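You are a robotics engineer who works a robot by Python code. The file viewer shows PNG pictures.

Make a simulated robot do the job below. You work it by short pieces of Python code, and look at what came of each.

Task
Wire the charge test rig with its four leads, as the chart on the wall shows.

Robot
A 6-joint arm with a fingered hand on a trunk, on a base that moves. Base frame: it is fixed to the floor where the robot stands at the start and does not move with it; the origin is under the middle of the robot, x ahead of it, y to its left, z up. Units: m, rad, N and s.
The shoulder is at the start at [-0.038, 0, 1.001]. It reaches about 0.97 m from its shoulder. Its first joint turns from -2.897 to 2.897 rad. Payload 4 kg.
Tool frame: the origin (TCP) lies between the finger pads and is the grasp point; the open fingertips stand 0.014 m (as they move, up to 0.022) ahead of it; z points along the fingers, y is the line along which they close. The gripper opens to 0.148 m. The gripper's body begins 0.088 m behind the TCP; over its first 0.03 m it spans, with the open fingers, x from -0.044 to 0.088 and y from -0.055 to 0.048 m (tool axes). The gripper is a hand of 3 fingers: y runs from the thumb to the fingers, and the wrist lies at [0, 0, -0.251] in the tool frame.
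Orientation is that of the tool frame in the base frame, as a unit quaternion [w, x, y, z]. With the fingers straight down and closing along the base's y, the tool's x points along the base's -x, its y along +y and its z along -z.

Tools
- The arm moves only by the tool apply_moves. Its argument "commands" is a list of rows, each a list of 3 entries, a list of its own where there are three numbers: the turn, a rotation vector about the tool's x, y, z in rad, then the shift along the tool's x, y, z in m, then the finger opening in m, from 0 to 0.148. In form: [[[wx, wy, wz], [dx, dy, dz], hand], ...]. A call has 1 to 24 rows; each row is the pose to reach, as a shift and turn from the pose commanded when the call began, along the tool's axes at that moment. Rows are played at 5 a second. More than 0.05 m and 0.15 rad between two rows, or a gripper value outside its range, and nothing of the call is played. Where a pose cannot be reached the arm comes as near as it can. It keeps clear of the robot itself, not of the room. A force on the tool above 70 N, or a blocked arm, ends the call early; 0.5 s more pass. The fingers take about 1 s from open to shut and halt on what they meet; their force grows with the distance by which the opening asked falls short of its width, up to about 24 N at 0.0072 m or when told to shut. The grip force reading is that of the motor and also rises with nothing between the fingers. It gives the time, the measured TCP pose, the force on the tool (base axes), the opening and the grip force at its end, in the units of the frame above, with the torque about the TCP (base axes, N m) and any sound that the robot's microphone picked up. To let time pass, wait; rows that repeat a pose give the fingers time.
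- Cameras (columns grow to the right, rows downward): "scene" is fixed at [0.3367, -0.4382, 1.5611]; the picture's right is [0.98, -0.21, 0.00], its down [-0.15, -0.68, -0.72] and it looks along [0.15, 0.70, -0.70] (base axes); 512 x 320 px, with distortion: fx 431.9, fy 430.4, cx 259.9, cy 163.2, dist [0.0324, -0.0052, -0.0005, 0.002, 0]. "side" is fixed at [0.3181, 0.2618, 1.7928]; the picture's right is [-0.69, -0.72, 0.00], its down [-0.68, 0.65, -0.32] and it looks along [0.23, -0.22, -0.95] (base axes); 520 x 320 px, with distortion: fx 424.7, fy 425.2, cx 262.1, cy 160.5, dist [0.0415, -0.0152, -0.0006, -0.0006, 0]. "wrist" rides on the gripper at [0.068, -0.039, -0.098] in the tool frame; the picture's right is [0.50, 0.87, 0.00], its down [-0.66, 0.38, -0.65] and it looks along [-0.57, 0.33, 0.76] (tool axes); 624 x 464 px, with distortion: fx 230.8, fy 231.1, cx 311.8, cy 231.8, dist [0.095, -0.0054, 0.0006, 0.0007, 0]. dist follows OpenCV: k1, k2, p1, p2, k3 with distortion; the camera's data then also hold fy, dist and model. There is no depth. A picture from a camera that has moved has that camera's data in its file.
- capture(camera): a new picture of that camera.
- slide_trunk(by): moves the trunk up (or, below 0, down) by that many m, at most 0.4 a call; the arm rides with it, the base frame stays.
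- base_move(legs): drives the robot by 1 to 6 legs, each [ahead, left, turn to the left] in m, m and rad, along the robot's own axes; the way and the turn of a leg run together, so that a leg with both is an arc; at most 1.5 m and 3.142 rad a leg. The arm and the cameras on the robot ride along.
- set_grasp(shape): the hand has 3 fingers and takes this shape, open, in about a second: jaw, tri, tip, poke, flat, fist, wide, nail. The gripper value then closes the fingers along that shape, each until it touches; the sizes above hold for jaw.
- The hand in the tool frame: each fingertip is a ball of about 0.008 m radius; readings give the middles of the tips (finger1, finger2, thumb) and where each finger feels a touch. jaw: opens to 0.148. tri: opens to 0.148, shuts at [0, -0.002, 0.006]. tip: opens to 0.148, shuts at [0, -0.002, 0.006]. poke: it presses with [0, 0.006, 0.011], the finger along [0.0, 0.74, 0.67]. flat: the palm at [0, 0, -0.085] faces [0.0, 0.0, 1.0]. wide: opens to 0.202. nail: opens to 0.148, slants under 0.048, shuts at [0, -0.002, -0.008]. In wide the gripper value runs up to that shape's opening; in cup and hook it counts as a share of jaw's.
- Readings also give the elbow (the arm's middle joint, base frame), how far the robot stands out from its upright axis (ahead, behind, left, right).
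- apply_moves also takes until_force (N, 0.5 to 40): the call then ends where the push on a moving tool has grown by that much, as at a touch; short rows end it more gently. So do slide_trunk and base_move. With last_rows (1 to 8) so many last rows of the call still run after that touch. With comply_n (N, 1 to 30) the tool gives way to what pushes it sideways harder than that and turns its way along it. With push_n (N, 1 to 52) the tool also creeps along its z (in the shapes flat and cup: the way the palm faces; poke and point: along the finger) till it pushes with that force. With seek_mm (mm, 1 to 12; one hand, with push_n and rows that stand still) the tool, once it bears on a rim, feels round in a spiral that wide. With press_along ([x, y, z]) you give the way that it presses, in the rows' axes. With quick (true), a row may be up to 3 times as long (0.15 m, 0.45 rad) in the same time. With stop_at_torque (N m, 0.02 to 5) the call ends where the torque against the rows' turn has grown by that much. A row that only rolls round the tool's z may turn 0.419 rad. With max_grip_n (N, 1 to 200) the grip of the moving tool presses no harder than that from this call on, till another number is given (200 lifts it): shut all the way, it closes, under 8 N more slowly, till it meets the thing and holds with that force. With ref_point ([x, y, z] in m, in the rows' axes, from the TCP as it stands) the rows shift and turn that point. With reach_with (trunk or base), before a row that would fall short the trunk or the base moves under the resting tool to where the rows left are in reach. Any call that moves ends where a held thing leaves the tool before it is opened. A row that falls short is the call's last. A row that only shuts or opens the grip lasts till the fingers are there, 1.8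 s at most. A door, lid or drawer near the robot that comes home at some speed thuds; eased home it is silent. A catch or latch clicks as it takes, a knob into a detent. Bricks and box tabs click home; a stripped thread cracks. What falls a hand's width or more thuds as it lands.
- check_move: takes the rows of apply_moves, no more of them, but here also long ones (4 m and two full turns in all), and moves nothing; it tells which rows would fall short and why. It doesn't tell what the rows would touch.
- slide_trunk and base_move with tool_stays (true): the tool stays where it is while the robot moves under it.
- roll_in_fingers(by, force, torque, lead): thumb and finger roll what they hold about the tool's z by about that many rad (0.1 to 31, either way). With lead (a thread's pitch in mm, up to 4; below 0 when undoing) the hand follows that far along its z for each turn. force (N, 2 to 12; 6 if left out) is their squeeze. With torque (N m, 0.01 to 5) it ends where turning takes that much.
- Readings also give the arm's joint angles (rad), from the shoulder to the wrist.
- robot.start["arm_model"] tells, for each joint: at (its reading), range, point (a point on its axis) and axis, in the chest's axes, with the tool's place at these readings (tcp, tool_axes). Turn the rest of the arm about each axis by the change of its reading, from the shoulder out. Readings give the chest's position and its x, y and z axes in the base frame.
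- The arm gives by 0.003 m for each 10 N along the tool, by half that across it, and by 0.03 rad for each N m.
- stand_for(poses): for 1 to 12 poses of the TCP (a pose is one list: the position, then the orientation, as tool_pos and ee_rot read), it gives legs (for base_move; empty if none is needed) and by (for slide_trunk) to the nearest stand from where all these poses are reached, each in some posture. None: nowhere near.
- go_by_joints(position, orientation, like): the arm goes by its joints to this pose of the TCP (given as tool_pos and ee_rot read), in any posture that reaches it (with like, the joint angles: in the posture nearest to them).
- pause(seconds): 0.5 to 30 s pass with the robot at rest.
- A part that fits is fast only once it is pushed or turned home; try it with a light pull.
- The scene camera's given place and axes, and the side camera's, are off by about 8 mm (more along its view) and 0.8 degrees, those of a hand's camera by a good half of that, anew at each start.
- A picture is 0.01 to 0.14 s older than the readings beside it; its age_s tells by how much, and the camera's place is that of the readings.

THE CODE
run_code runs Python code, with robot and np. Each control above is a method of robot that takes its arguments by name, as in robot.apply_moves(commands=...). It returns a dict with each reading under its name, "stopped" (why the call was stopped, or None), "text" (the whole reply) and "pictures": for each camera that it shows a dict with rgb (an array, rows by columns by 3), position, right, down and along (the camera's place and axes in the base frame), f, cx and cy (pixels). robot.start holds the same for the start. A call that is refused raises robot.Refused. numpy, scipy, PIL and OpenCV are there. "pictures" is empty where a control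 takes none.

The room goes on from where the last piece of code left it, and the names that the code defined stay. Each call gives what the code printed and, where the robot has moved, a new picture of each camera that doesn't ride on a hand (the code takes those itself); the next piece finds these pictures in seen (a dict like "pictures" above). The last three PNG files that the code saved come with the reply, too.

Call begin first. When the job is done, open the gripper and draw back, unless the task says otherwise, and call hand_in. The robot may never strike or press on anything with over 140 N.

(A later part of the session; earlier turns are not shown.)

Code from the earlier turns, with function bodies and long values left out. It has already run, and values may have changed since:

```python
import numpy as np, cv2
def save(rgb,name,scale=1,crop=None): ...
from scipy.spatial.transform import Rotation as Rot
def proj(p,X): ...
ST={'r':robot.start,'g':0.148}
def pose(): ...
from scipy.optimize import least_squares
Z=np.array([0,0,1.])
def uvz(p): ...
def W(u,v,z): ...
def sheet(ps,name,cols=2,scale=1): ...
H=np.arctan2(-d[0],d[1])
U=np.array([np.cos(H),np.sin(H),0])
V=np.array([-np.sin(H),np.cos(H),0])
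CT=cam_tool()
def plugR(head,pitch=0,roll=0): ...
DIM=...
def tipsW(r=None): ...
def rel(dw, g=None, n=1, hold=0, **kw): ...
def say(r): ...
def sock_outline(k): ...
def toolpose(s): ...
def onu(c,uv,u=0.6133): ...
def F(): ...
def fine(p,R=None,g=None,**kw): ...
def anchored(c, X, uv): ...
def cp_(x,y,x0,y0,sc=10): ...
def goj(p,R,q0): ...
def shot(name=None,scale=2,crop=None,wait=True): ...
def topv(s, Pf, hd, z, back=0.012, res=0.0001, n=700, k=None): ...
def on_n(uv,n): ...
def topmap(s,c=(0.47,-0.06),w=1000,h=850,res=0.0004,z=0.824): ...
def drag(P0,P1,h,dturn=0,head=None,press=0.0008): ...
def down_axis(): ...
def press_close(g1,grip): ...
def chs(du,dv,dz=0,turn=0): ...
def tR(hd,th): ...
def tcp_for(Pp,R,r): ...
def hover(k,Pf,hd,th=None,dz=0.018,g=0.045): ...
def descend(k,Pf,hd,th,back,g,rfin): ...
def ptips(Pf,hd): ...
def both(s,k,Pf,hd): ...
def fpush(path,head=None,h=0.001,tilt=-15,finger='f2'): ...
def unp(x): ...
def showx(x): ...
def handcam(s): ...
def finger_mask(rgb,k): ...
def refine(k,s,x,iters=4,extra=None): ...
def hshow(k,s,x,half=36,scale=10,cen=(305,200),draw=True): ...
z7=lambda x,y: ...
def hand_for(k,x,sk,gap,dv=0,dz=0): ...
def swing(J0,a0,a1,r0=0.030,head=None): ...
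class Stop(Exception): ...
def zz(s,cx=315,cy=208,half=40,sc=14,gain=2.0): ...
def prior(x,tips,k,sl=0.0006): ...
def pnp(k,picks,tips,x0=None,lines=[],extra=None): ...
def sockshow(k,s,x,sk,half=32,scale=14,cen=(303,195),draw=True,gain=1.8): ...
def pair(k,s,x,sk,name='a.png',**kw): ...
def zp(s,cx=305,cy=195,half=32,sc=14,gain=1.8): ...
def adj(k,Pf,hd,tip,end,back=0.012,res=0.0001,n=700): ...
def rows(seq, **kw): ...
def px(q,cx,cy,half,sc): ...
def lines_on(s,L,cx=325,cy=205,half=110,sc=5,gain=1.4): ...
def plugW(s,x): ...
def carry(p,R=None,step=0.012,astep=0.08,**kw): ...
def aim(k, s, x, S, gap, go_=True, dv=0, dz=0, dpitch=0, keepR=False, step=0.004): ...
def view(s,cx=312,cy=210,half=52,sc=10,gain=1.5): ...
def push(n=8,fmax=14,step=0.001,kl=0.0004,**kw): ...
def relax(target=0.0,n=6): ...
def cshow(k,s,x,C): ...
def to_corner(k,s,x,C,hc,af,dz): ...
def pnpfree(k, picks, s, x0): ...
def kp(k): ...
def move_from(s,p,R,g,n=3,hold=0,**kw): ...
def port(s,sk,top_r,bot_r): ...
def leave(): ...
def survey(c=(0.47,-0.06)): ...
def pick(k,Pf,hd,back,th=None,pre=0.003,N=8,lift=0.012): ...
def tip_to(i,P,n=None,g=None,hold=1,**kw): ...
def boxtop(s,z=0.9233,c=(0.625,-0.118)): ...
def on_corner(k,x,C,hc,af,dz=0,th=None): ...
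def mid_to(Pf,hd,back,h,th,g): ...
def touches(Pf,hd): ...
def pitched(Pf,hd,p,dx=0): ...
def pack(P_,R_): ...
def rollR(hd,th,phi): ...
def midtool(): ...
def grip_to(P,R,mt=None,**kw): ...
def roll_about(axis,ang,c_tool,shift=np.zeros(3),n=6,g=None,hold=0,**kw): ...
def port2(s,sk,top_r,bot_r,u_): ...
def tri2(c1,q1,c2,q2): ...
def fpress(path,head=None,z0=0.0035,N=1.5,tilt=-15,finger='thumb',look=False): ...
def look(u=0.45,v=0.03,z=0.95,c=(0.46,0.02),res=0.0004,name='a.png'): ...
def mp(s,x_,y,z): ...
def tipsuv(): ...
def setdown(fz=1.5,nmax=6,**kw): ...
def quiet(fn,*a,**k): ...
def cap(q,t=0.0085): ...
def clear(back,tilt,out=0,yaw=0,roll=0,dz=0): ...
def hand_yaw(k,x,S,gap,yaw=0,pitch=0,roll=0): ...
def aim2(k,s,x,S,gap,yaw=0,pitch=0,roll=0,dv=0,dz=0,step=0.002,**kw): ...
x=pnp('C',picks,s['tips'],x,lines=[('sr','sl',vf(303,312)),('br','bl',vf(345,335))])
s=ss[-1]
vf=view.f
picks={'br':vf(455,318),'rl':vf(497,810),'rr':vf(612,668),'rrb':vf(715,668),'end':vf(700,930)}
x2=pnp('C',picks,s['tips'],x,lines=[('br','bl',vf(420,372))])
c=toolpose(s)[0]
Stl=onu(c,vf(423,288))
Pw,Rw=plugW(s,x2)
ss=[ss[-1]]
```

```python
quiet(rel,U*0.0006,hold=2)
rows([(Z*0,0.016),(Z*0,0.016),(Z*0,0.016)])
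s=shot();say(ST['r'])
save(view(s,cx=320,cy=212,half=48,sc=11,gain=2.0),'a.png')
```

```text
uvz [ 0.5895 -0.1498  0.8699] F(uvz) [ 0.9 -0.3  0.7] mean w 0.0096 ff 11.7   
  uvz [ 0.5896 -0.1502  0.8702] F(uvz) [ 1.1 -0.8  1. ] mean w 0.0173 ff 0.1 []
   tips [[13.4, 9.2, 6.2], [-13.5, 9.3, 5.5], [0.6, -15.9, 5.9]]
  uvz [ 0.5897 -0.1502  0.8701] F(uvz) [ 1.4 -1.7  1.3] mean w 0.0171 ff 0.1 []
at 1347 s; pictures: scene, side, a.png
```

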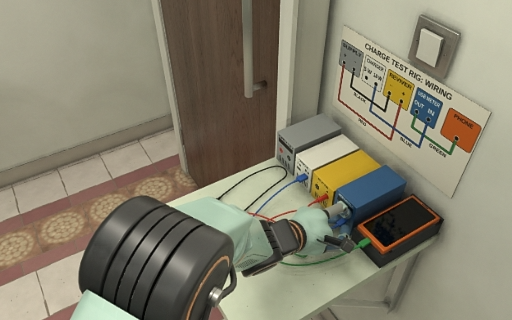

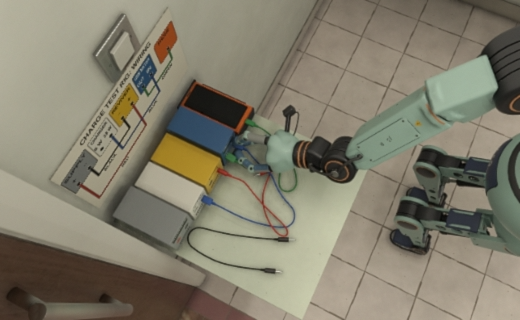

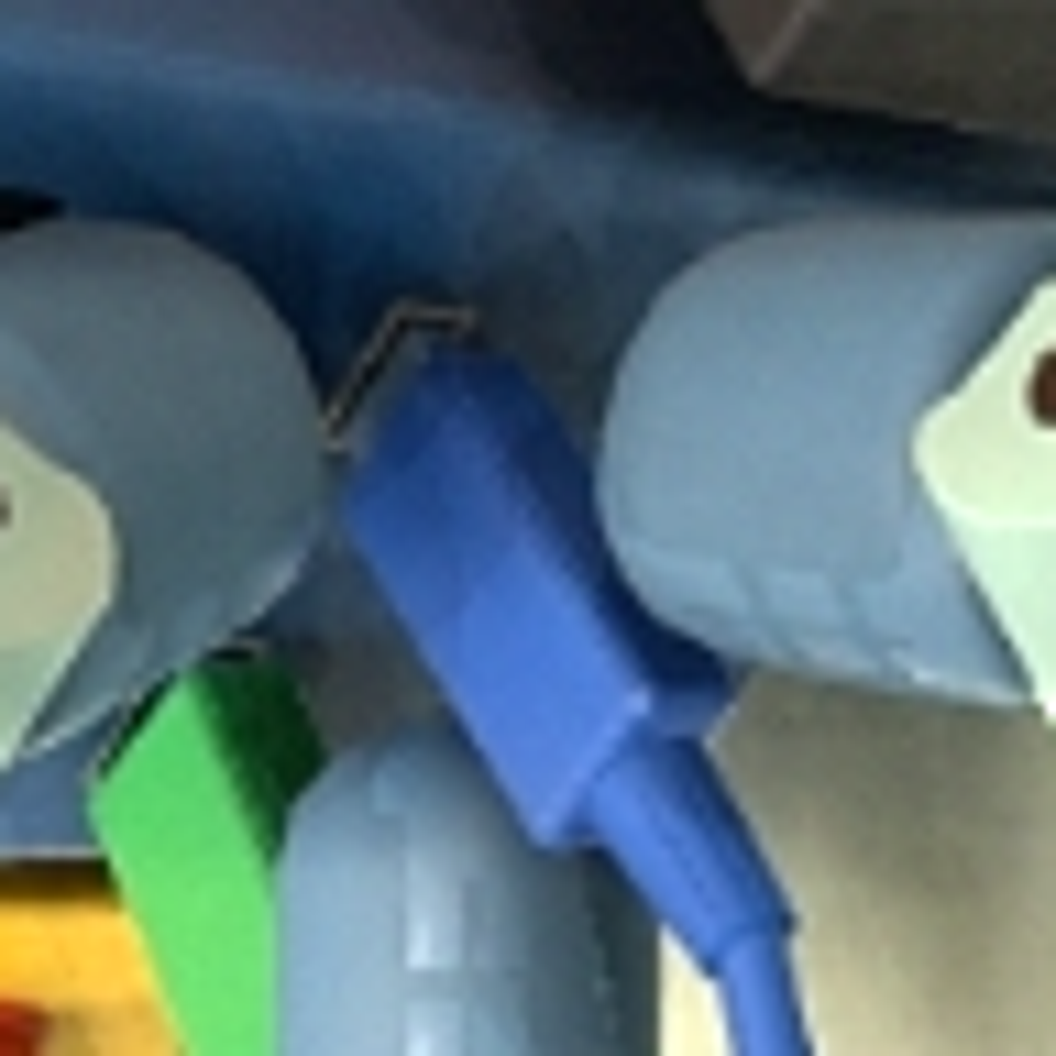

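```python
vf=view.f
picks={'br':vf(437,352),'brb':vf(515,360),'bl':vf(342,505),'rl':vf(543,838),'rr':vf(640,700),'rrb':vf(735,690),'end':vf(752,950)}
K=kp('C');X=np.array([K[n] for n in picks]);uv=np.array(list(picks.values()))
c=toolpose(s)[0]
S_=np.mean([onu(c,vf(*q),0.6115) for q in [(405,313),(470,320)]],0)+V*0.0052;print('socket',uvz(S_))
def f_(y):
    P_,R_=unp(y);Pw,Rw=plugW(s,y);t=(0.6115-Pw@U)/(Rw[:,0]@U);hit=Pw+Rw[:,0]*t
    return np.r_[((proj(CT,X@R_.T+P_)-uv)/0.6).ravel(),(hit-S_)@V/0.0005,(hit-S_)[2]/0.0005]
r_=least_squares(f_,x2,x_scale=[.001]*3+[.02]*3);x3=r_.x;print(r_.fun.round(1))
Pw,Rw=plugW(s,x3);print('front',uvz(Pw),'tips in plug frame',((tipsW()-Pw)@Rw*1000).round(1).tolist(),np.degrees(Rot.from_matrix(plugR(H).T@Rw).as_euler('ZYX')).round(1))
save(hshow('C',s,x3,half=46,scale=9,cen=(320,215)),'b.png')
```

```text
socket [ 0.6115 -0.1485  0.865 ]
[-1.5  0.4  0.4  0.2  0.3 -0.5 -0.1  0.6  0.7 -0.3  0.5  0.8 -0.6 -0.9
 -0.6 -0.5]
front [ 0.6078 -0.1492  0.8645] tips in plug frame [[-17.1, -11.6, -5.4], [-16.8, 16.0, -2.9], [-4.8, -0.6, 17.5]] [ 5.9 -3.4  1.7]
at 1347 s; pictures: b.png
```

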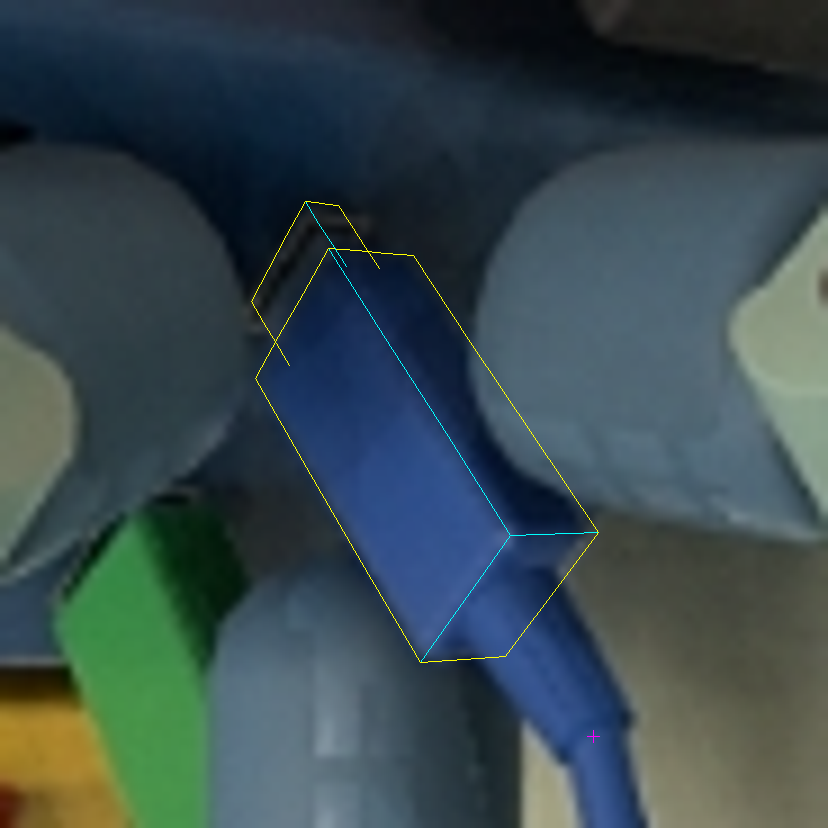

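```python
import inspect
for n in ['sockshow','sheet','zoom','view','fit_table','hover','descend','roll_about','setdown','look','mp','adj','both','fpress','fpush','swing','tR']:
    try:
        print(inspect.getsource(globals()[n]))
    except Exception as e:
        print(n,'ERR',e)
print(DIM)
s_=shot('c1.png',scale=4,crop=(190,90,440,300))
```

```text
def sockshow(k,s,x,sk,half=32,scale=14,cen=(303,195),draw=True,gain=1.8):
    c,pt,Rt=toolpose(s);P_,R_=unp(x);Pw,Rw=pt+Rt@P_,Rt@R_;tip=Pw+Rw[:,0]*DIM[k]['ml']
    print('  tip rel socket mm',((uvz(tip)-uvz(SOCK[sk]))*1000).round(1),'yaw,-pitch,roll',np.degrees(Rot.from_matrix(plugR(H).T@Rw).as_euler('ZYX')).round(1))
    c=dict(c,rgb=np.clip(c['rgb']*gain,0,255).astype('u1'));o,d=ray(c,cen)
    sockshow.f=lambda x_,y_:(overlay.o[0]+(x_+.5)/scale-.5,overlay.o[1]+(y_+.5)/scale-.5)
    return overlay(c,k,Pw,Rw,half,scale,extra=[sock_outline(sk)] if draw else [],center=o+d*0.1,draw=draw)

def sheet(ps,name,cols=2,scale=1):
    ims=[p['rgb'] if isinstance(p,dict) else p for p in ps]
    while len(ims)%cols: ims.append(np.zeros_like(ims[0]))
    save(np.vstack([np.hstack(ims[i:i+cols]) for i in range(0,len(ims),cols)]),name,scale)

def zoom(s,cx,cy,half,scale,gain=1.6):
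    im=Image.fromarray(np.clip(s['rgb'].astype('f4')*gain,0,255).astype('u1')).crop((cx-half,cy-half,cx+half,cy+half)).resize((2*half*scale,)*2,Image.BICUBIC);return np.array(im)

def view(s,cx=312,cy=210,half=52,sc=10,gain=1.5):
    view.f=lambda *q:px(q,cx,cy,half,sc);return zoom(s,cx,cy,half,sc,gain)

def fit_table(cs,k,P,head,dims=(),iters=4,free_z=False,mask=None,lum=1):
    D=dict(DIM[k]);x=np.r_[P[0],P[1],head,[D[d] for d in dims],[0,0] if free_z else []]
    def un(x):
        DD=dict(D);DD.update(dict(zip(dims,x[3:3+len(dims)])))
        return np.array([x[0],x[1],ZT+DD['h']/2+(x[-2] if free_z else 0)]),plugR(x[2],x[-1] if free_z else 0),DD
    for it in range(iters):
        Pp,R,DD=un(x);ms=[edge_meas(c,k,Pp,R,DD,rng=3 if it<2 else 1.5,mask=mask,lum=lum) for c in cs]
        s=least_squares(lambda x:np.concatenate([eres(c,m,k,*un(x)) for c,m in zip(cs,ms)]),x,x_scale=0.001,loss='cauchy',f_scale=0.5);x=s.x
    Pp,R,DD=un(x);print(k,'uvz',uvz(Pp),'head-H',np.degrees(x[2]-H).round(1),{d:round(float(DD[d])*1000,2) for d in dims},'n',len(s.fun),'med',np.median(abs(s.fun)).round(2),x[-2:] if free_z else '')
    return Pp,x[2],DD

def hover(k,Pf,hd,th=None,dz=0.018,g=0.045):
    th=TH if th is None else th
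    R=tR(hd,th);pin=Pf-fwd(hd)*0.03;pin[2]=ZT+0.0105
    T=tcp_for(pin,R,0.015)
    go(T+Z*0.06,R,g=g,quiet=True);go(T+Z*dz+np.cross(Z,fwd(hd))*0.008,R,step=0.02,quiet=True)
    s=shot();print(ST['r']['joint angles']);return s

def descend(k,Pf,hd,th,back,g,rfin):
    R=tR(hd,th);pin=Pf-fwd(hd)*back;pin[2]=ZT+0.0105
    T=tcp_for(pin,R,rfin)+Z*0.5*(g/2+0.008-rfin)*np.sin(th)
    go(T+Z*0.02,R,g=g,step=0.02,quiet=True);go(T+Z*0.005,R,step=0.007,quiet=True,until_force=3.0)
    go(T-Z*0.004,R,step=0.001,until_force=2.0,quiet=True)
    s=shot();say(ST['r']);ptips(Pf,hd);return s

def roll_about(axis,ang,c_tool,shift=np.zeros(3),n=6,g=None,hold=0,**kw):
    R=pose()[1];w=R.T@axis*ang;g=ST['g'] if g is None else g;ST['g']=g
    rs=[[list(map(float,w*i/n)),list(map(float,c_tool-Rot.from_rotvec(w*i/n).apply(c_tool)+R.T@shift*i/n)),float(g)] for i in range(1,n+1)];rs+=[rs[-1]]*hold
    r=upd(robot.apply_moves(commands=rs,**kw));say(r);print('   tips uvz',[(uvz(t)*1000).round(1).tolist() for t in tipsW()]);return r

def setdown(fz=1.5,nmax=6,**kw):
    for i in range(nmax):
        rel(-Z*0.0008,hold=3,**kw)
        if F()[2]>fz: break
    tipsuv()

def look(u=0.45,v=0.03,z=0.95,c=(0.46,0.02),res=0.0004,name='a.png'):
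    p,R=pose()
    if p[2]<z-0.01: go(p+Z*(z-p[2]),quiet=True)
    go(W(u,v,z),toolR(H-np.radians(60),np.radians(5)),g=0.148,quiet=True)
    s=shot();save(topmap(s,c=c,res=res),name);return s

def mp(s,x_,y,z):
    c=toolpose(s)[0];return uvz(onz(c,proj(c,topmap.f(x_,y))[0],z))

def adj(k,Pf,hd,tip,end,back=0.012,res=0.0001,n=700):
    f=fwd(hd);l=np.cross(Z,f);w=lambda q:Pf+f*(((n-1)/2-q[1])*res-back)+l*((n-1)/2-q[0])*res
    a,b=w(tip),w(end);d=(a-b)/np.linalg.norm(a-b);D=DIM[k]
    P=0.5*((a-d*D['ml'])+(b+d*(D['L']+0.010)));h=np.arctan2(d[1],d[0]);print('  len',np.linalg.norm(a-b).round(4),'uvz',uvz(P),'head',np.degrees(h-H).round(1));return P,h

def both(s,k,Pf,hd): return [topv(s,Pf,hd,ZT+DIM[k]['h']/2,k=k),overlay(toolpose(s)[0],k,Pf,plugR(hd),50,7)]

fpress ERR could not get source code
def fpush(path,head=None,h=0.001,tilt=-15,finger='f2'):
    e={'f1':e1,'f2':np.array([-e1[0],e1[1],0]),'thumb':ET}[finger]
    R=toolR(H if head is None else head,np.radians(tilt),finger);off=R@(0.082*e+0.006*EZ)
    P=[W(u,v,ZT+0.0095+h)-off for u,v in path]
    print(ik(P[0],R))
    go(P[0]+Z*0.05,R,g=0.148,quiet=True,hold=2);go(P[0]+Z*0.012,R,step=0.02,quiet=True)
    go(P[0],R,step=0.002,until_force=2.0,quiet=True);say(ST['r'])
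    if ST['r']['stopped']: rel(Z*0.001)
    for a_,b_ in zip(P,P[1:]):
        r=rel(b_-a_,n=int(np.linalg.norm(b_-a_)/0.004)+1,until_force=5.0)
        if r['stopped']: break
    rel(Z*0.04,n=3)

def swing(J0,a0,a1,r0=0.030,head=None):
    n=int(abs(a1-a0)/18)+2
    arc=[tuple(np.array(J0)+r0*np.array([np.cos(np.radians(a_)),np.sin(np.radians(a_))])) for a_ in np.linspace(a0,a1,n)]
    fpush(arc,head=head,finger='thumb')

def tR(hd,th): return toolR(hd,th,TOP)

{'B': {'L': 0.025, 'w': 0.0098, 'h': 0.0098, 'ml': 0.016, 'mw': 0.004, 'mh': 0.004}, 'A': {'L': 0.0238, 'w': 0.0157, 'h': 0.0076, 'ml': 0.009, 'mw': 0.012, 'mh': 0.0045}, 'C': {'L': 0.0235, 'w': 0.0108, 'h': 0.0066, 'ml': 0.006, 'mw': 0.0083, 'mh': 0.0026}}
at 1348 s; pictures: scene, side, c1.png
```

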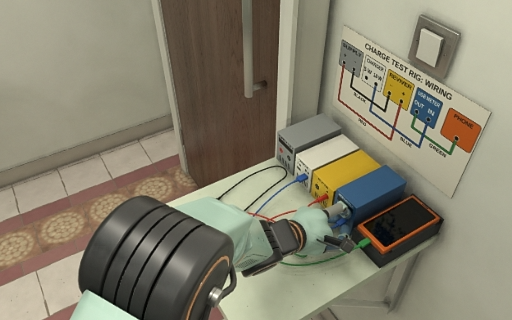

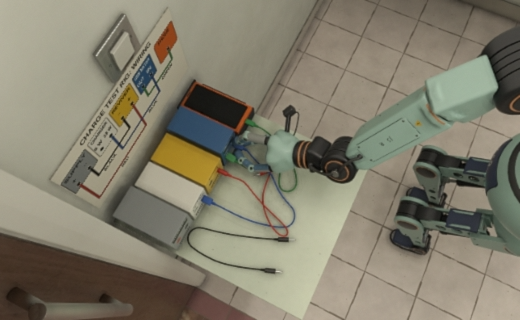

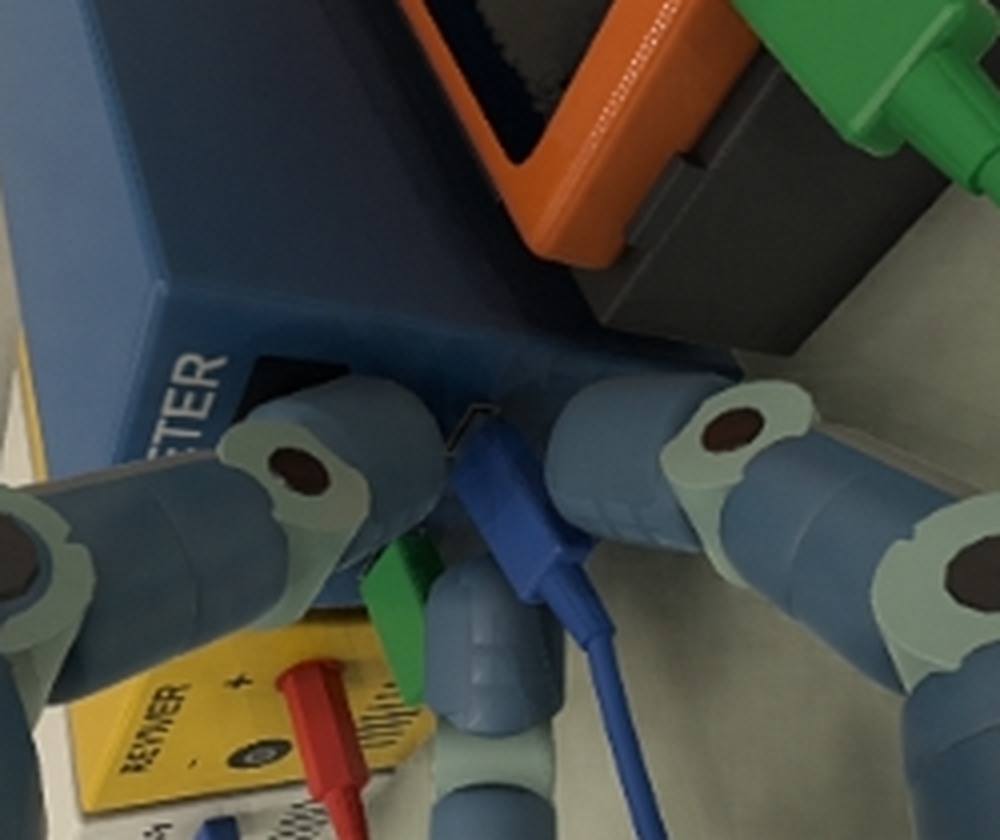

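```python
Pp,Rp=plugW(s,x3)
def inplug(Pp,Rp,s=None):
    T=tipsW() if s is None else s['tips']@toolpose(s)[2].T+toolpose(s)[1]
    a=((T-Pp)@Rp*1000);print('  tips in plug',a.round(1).tolist());return a
a=inplug(Pp,Rp,s); inplug(Pp,Rp)
# closed position of f1/f2 middle (r=0.012)
c,pt,Rt=toolpose(s)
rcl=0.0118
mid_closed=pt+Rt@np.array([0,0.5*rcl,np.mean(s['tips'][:2,2])])
print(s['tips'], (mid_closed-Pp)@Rp*1000)
d=Rp@(np.array([-0.0305,0,-0.0003])-(mid_closed-Pp)@Rp);print(uvz(d)*1000)
```

```text
tips in plug [[-16.8, -12.4, -4.8], [-16.5, 15.2, -2.2], [-4.5, -1.5, 18.1]]
  tips in plug [[-17.4, -11.5, -5.4], [-16.1, 15.5, -2.6], [-5.1, -0.6, 17.5]]
[[ 0.0134  0.0092  0.0062]
 [-0.0143  0.0089  0.0057]
 [ 0.0006 -0.0159  0.0059]] [-15.1341   0.7408  -0.7873]
[-15.2074  -2.3286  -0.4585]
at 1348 s; pictures: none, as the robot has not moved
```

```python
rel(-V*0.0012+Z*0.0005,hold=2)
rel(-Rp[:,0]*0.007,n=4,hold=2); inplug(Pp,Rp)
s1=shot()
rel(-Rp[:,0]*0.008,n=4,hold=2); 
s2=shot(); inplug(Pp,Rp)
sheet([view(s1,312,220,52,7),view(s2,312,220,52,7)],'c2.png')
print(ST['r'].get('touch'))
```

```text
uvz [ 0.5883 -0.1505  0.8717] F(uvz) [ 0.3 -1.4  0.7] mean w 0.0172 ff 0.1 []
  uvz [ 0.5833 -0.1499  0.8713] F(uvz) [ 0.2 -0.5  0.3] mean w 0.0172 ff 0.0 []
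  tips in plug [[-22.8, -12.4, -3.1], [-22.0, 16.6, -1.1], [-11.0, 0.4, 19.0]]
  uvz [ 0.5745 -0.1518  0.8705] F(uvz) [ 0.2 -0.1  0.1] mean w 0.0165 ff 0.0 []
  tips in plug [[-31.9, -13.4, -3.4], [-31.0, 15.5, -1.4], [-20.0, -0.6, 18.7]]
None
at 1352 s; pictures: scene, side, c2.png
```

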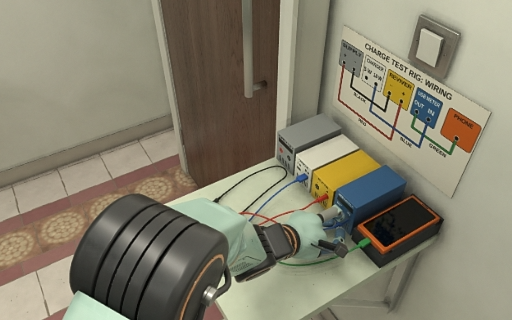

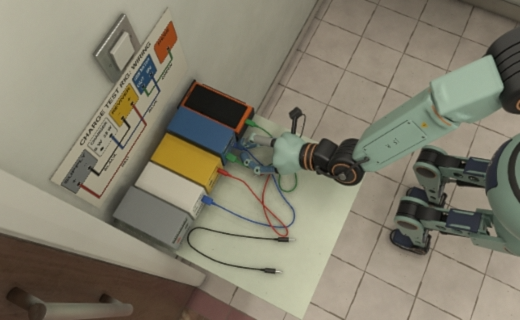

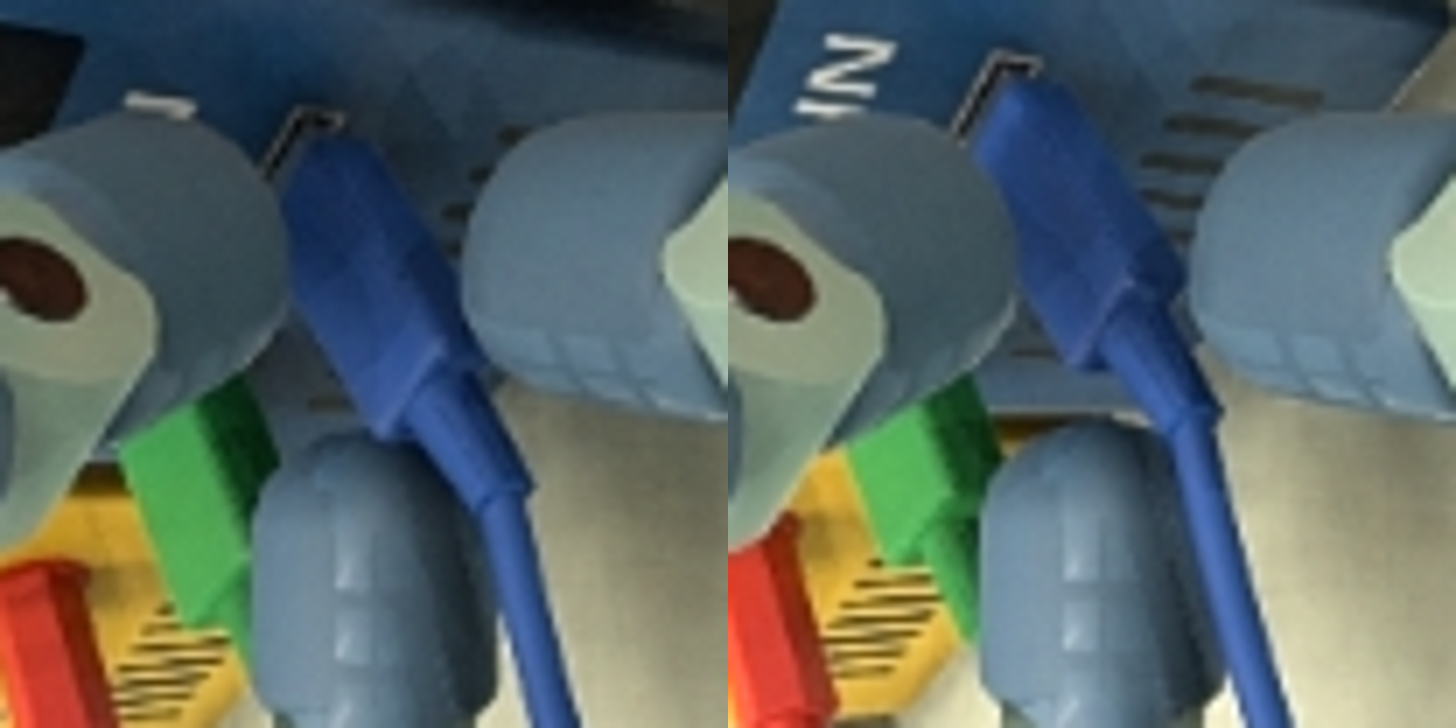

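```python
c,pt,Rt=toolpose(s2)
x4=pack(Rt.T@(Pp-pt),Rt.T@Rp)
a=inplug(Pp,Rp,s2)
pair('C',s2,x4,'IN',name='c3.png',half=36,scale=10,cen=(314,207))
```

```text
tips in plug [[-31.4, -14.3, -3.5], [-30.5, 14.6, -1.5], [-19.6, -1.5, 18.6]]
  tip rel socket mm [ 0.4 -0.8  1.6] yaw,-pitch,roll [ 5.9 -3.4  1.7]
  tip rel socket mm [ 0.4 -0.8  1.6] yaw,-pitch,roll [ 5.9 -3.4  1.7]
at 1352 s; pictures: c3.png
```

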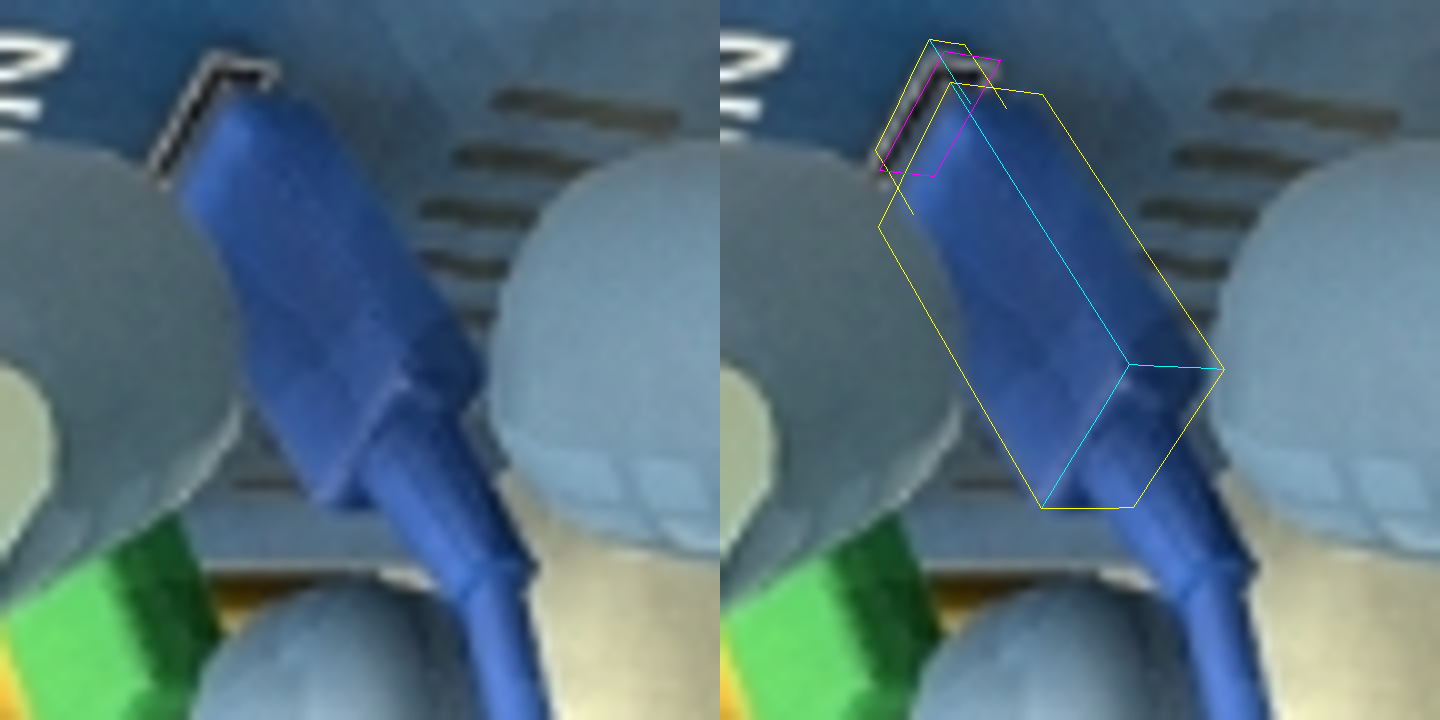

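```python
rows([(np.zeros(3),0.012),(np.zeros(3),0.008),(np.zeros(3),0.005),(np.zeros(3),0.005),(np.zeros(3),0.005)],max_grip_n=5)
print(ST['r'].get('touch'))
s3=shot(); inplug(Pp,Rp,s3)
c,pt,Rt=toolpose(s3)
x4=pack(Rt.T@(Pp-pt),Rt.T@Rp)
pair('C',s3,x4,'IN',name='c4.png',half=36,scale=10,cen=(314,207))
```

```text
uvz [ 0.5742 -0.1517  0.8722] F(uvz) [-1.9  0.2 -0.2] mean w 0.0096 ff 5.1 ['touch: [[0.0064, 0.0011, 0.0107], [-0.0058, 0.0018, 0.0121], -]']
   tips [[8.0, 3.2, 4.1], [-6.3, 3.0, 4.2], [0.3, -9.1, 4.1]]
[[0.0064, 0.0011, 0.0107], [-0.0058, 0.0018, 0.0121], None]
  tips in plug [[-31.3, -7.5, 3.9], [-30.8, 6.8, 5.1], [-25.1, -0.6, 15.2]]
  tip rel socket mm [ 0.4 -0.8  1.6] yaw,-pitch,roll [ 5.9 -3.4  1.7]
  tip rel socket mm [ 0.4 -0.8  1.6] yaw,-pitch,roll [ 5.9 -3.4  1.7]
at 1359 s; pictures: scene, side, c4.png
```

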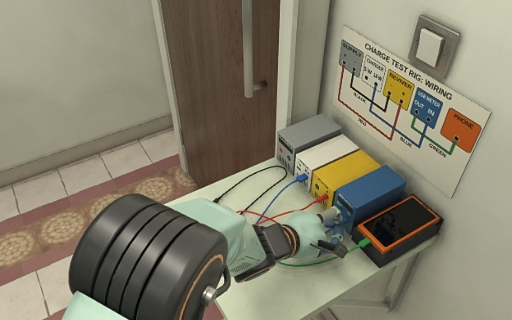

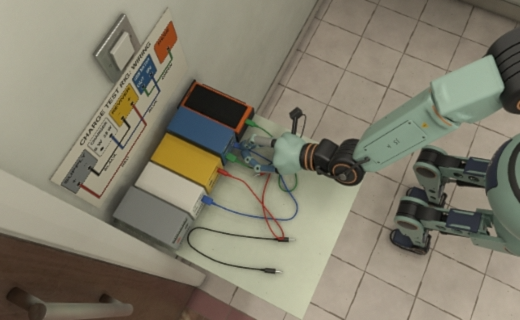

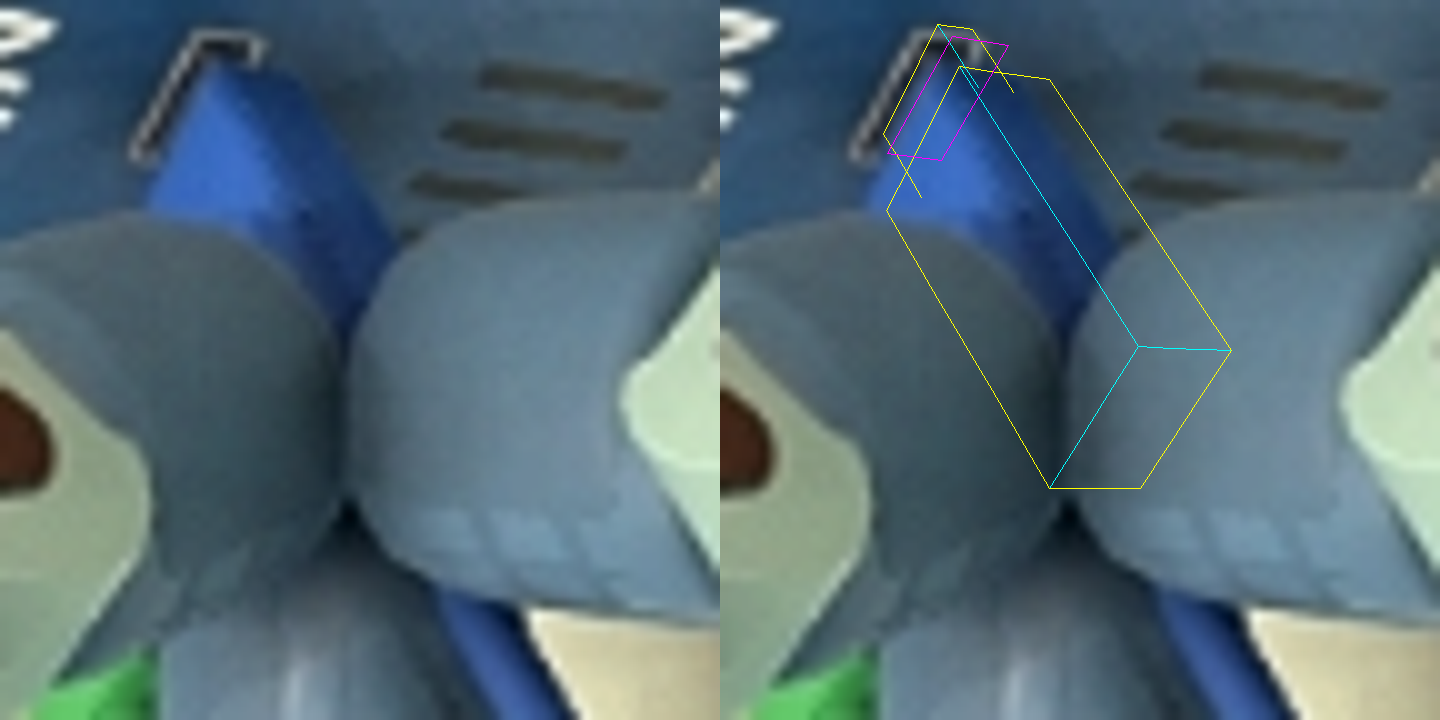

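```python
S_=W(0.6115,-0.1485,0.865)
rel(U*0.0007,hold=3)
p0,R0=pose()
roll_about(Z,np.radians(-4),R0.T@(S_-p0),n=4,hold=3)
print(ST['r'].get('touch'))
s4=shot()
sheet([view(s3,314,200,40,9),view(s4,314,200,40,9)],'c5.png')
```

```text
uvz [ 0.5742 -0.1517  0.8722] F(uvz) [-2.2  0.2 -0.3] mean w 0.0096 ff 5.1 ['touch: [[0.0053, 0.0011, 0.0114], [-0.0051, 0.0025, 0.0115], -]']
  uvz [ 0.5746 -0.1495  0.8703] F(uvz) [-1.6  0.3 -0.3] mean w 0.0095 ff 4.7 ['touch: [[0.006, -0.0001, 0.0094], [-0.0054, 0.002, 0.0129], -]']
   tips uvz [[577.1, -156.9, 864.8], [576.4, -141.3, 865.6], [582.4, -150.3, 876.6]]
[[0.006, -0.0001, 0.0094], [-0.0054, 0.002, 0.0129], None]
at 1362 s; pictures: scene, side, c5.png
```

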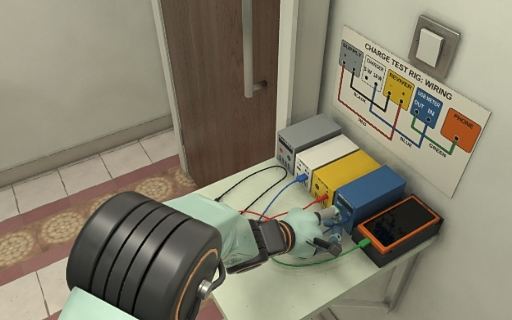

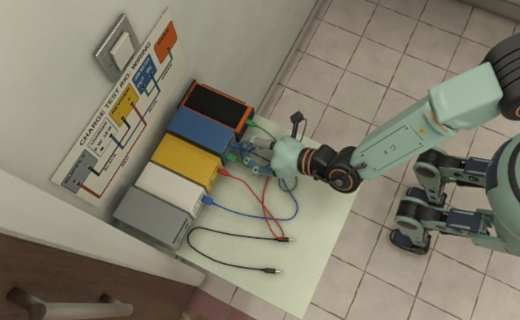

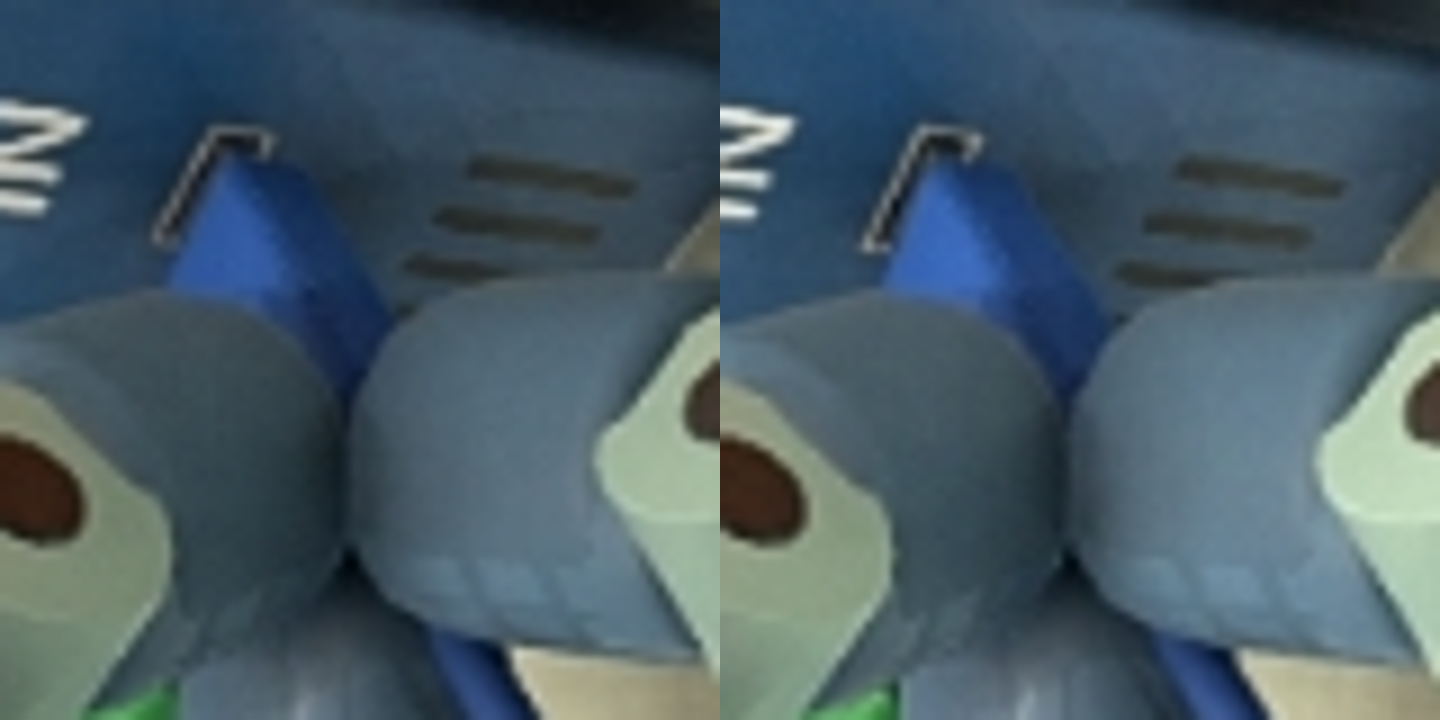

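```python
r=push(n=6,fmax=7,step=0.0008,kl=0,max_grip_n=10)
s5=shot()
sheet([view(s4,314,200,40,9),view(s5,314,200,40,9)],'c6.png');tipsuv()
```

```text
uvz [ 0.5746 -0.1492  0.8704] F(uvz) [-3.2  0.1 -0.3] mean w 0.0096 ff 4.6 ['touch: [[0.0059, 0.0015, 0.0124], [-0.0045, 0.0025, 0.0119], -]']
  uvz [ 0.5748 -0.1493  0.8704] F(uvz) [-4.8  0.2 -0.5] mean w 0.0096 ff 5.4 ['touch: [[0.007, 0.0022, 0.0121], [-0.005, 0.0029, 0.0112], -]']
  uvz [ 0.5747 -0.1502  0.8694] F(uvz) [-7.8 -0.  -1. ] mean w 0.009 ff 4.9 ['touch: [[0.007, 0.0022, 0.0135], [-0.0053, 0.0032, 0.0118], -]']
   tips uvz [[577.0, -156.9, 863.0], [576.6, -142.0, 864.7], [582.5, -151.0, 875.7]]
at 1365 s; pictures: scene, side, c6.png
```

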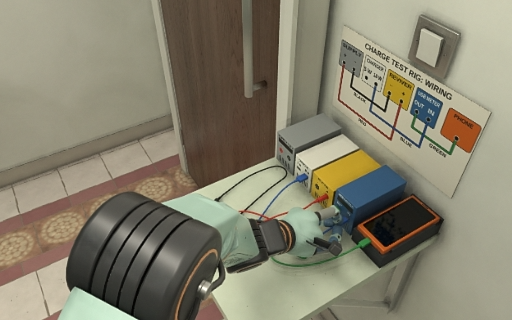

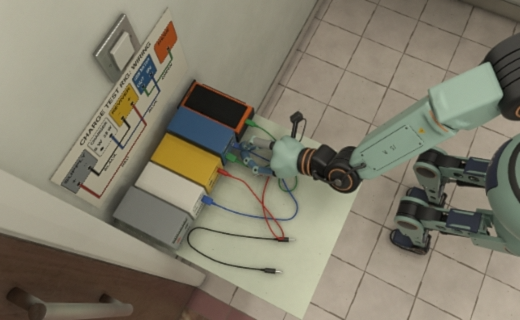

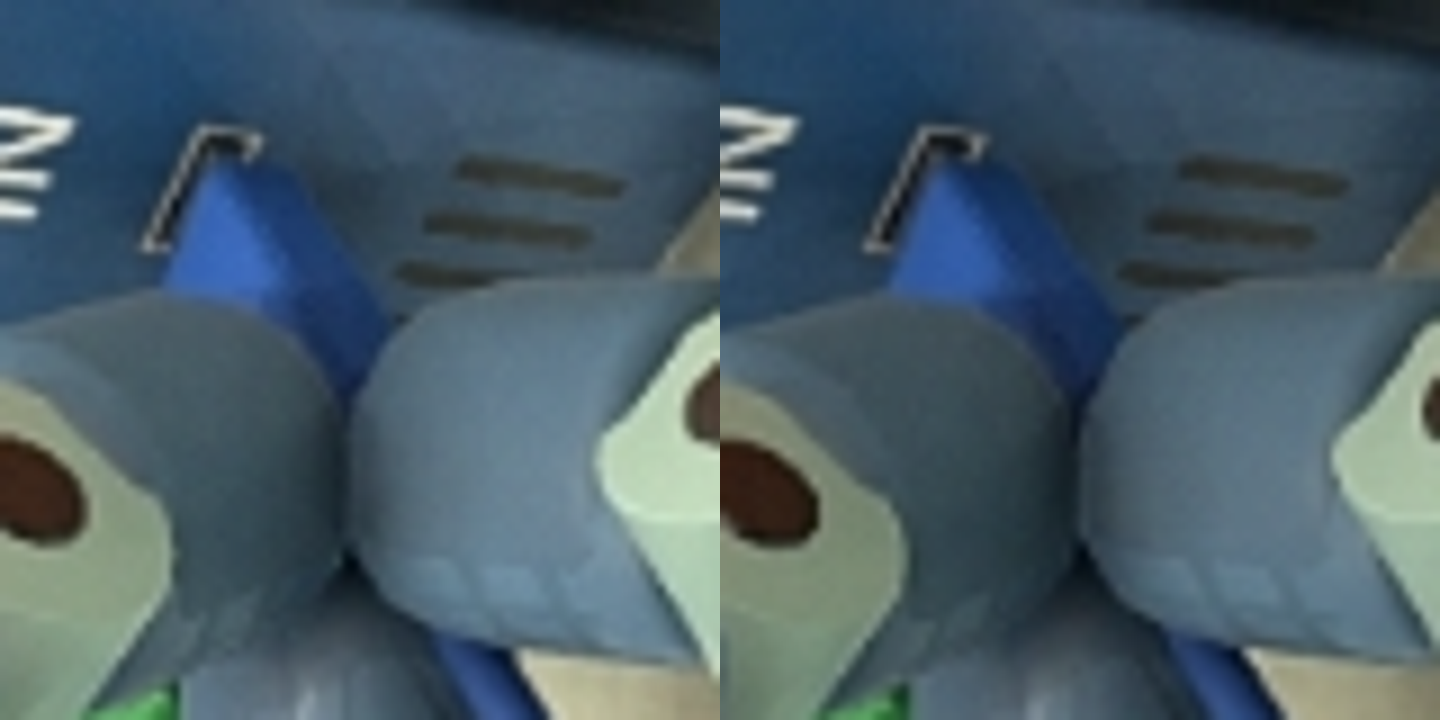

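```python
rel(-U*0.0008,hold=2)
rel(Z*0.0015,n=2,hold=3)
r=push(n=4,fmax=11,step=0.0008,kl=0)
s6=shot()
sheet([view(s5,314,200,40,9),view(s6,314,200,40,9)],'c7.png');tipsuv()
```

```text
uvz [ 0.5747 -0.1503  0.8694] F(uvz) [-6.1 -0.  -0.5] mean w 0.0089 ff 5.5 ['touch: [[0.0068, 0.0023, 0.0136], [-0.0053, 0.003, 0.0122], -]']
  uvz [ 0.5741 -0.1494  0.8723] F(uvz) [-5.2  0.3 -1. ] mean w 0.0089 ff 5.5 ['touch: [[0.0059, 0.0022, 0.0122], [-0.0045, 0.0029, 0.0125], -]']
  uvz [ 0.5741 -0.1494  0.8723] F(uvz) [-5.5  0.3 -0.8] mean w 0.0089 ff 4.8 ['touch: [[0.0069, 0.0018, 0.0133], [-0.0054, 0.0024, 0.0124], -]']
  uvz [ 0.5745 -0.1497  0.8724] F(uvz) [-8.6 -0.2 -0.9] mean w 0.0089 ff 4.6 ['touch: [[0.0073, 0.0021, 0.0125], [-0.0048, 0.0045, 0.0123], -]']
  uvz [ 0.5747 -0.1499  0.8722] F(uvz) [-9.8 -0.1 -0.4] mean w 0.009 ff 5.5 ['touch: [[0.0072, 0.0027, 0.0132], [-0.0047, 0.004, 0.0123], -]']
  uvz [ 0.5756 -0.1487  0.8717] F(uvz) [-10.7  -0.6  -0.8] mean w 0.0091 ff 5.1 ['touch: [[0.0069, 0.0032, 0.0134], [-0.0045, 0.005, 0.0127], -]']
   tips uvz [[576.8, -155.2, 864.5], [577.7, -140.8, 865.5], [583.3, -149.5, 878.0]]
at 1371 s; pictures: scene, side, c7.png
```

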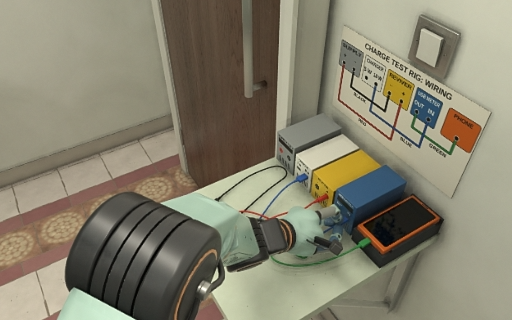

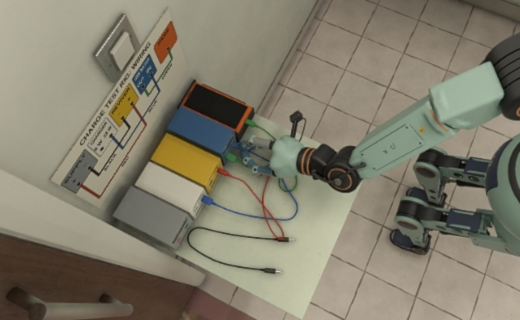

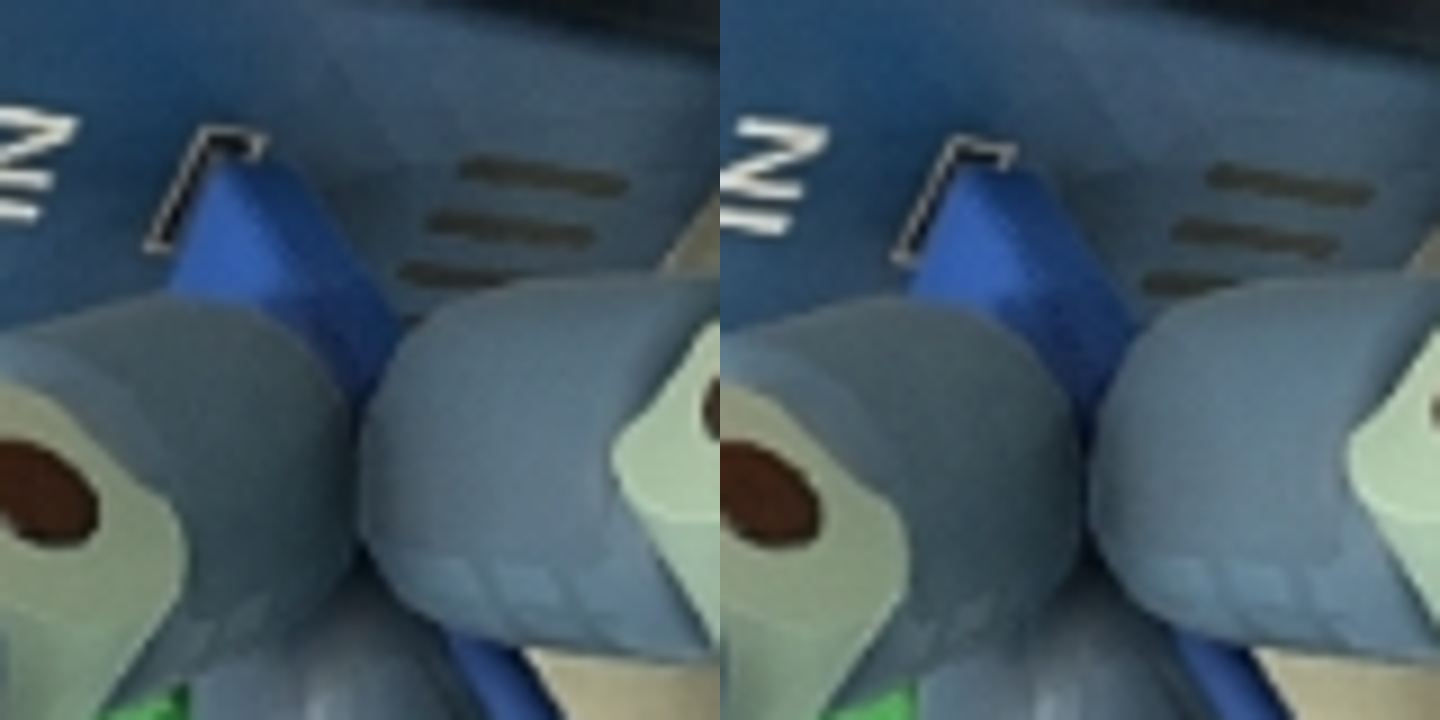

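```python
r=push(n=5,fmax=14,step=0.0008,kl=0,max_grip_n=15)
s7=shot()
sheet([view(s6,314,200,40,9),view(s7,314,200,40,9)],'c8.png');tipsuv()
```

```text
uvz [ 0.5779 -0.1488  0.8731] F(uvz) [-8.7 -0.2 -1.2] mean w 0.0091 ff 5.2 ['touch: [[0.0074, 0.0037, 0.0138], [-0.0042, 0.0058, 0.0124], -]', 'heard: snap']
   tips uvz [[579.2, -155.3, 865.9], [580.0, -140.9, 866.9], [585.6, -149.5, 879.4]]
at 1373 s; pictures: scene, side, c8.png
```

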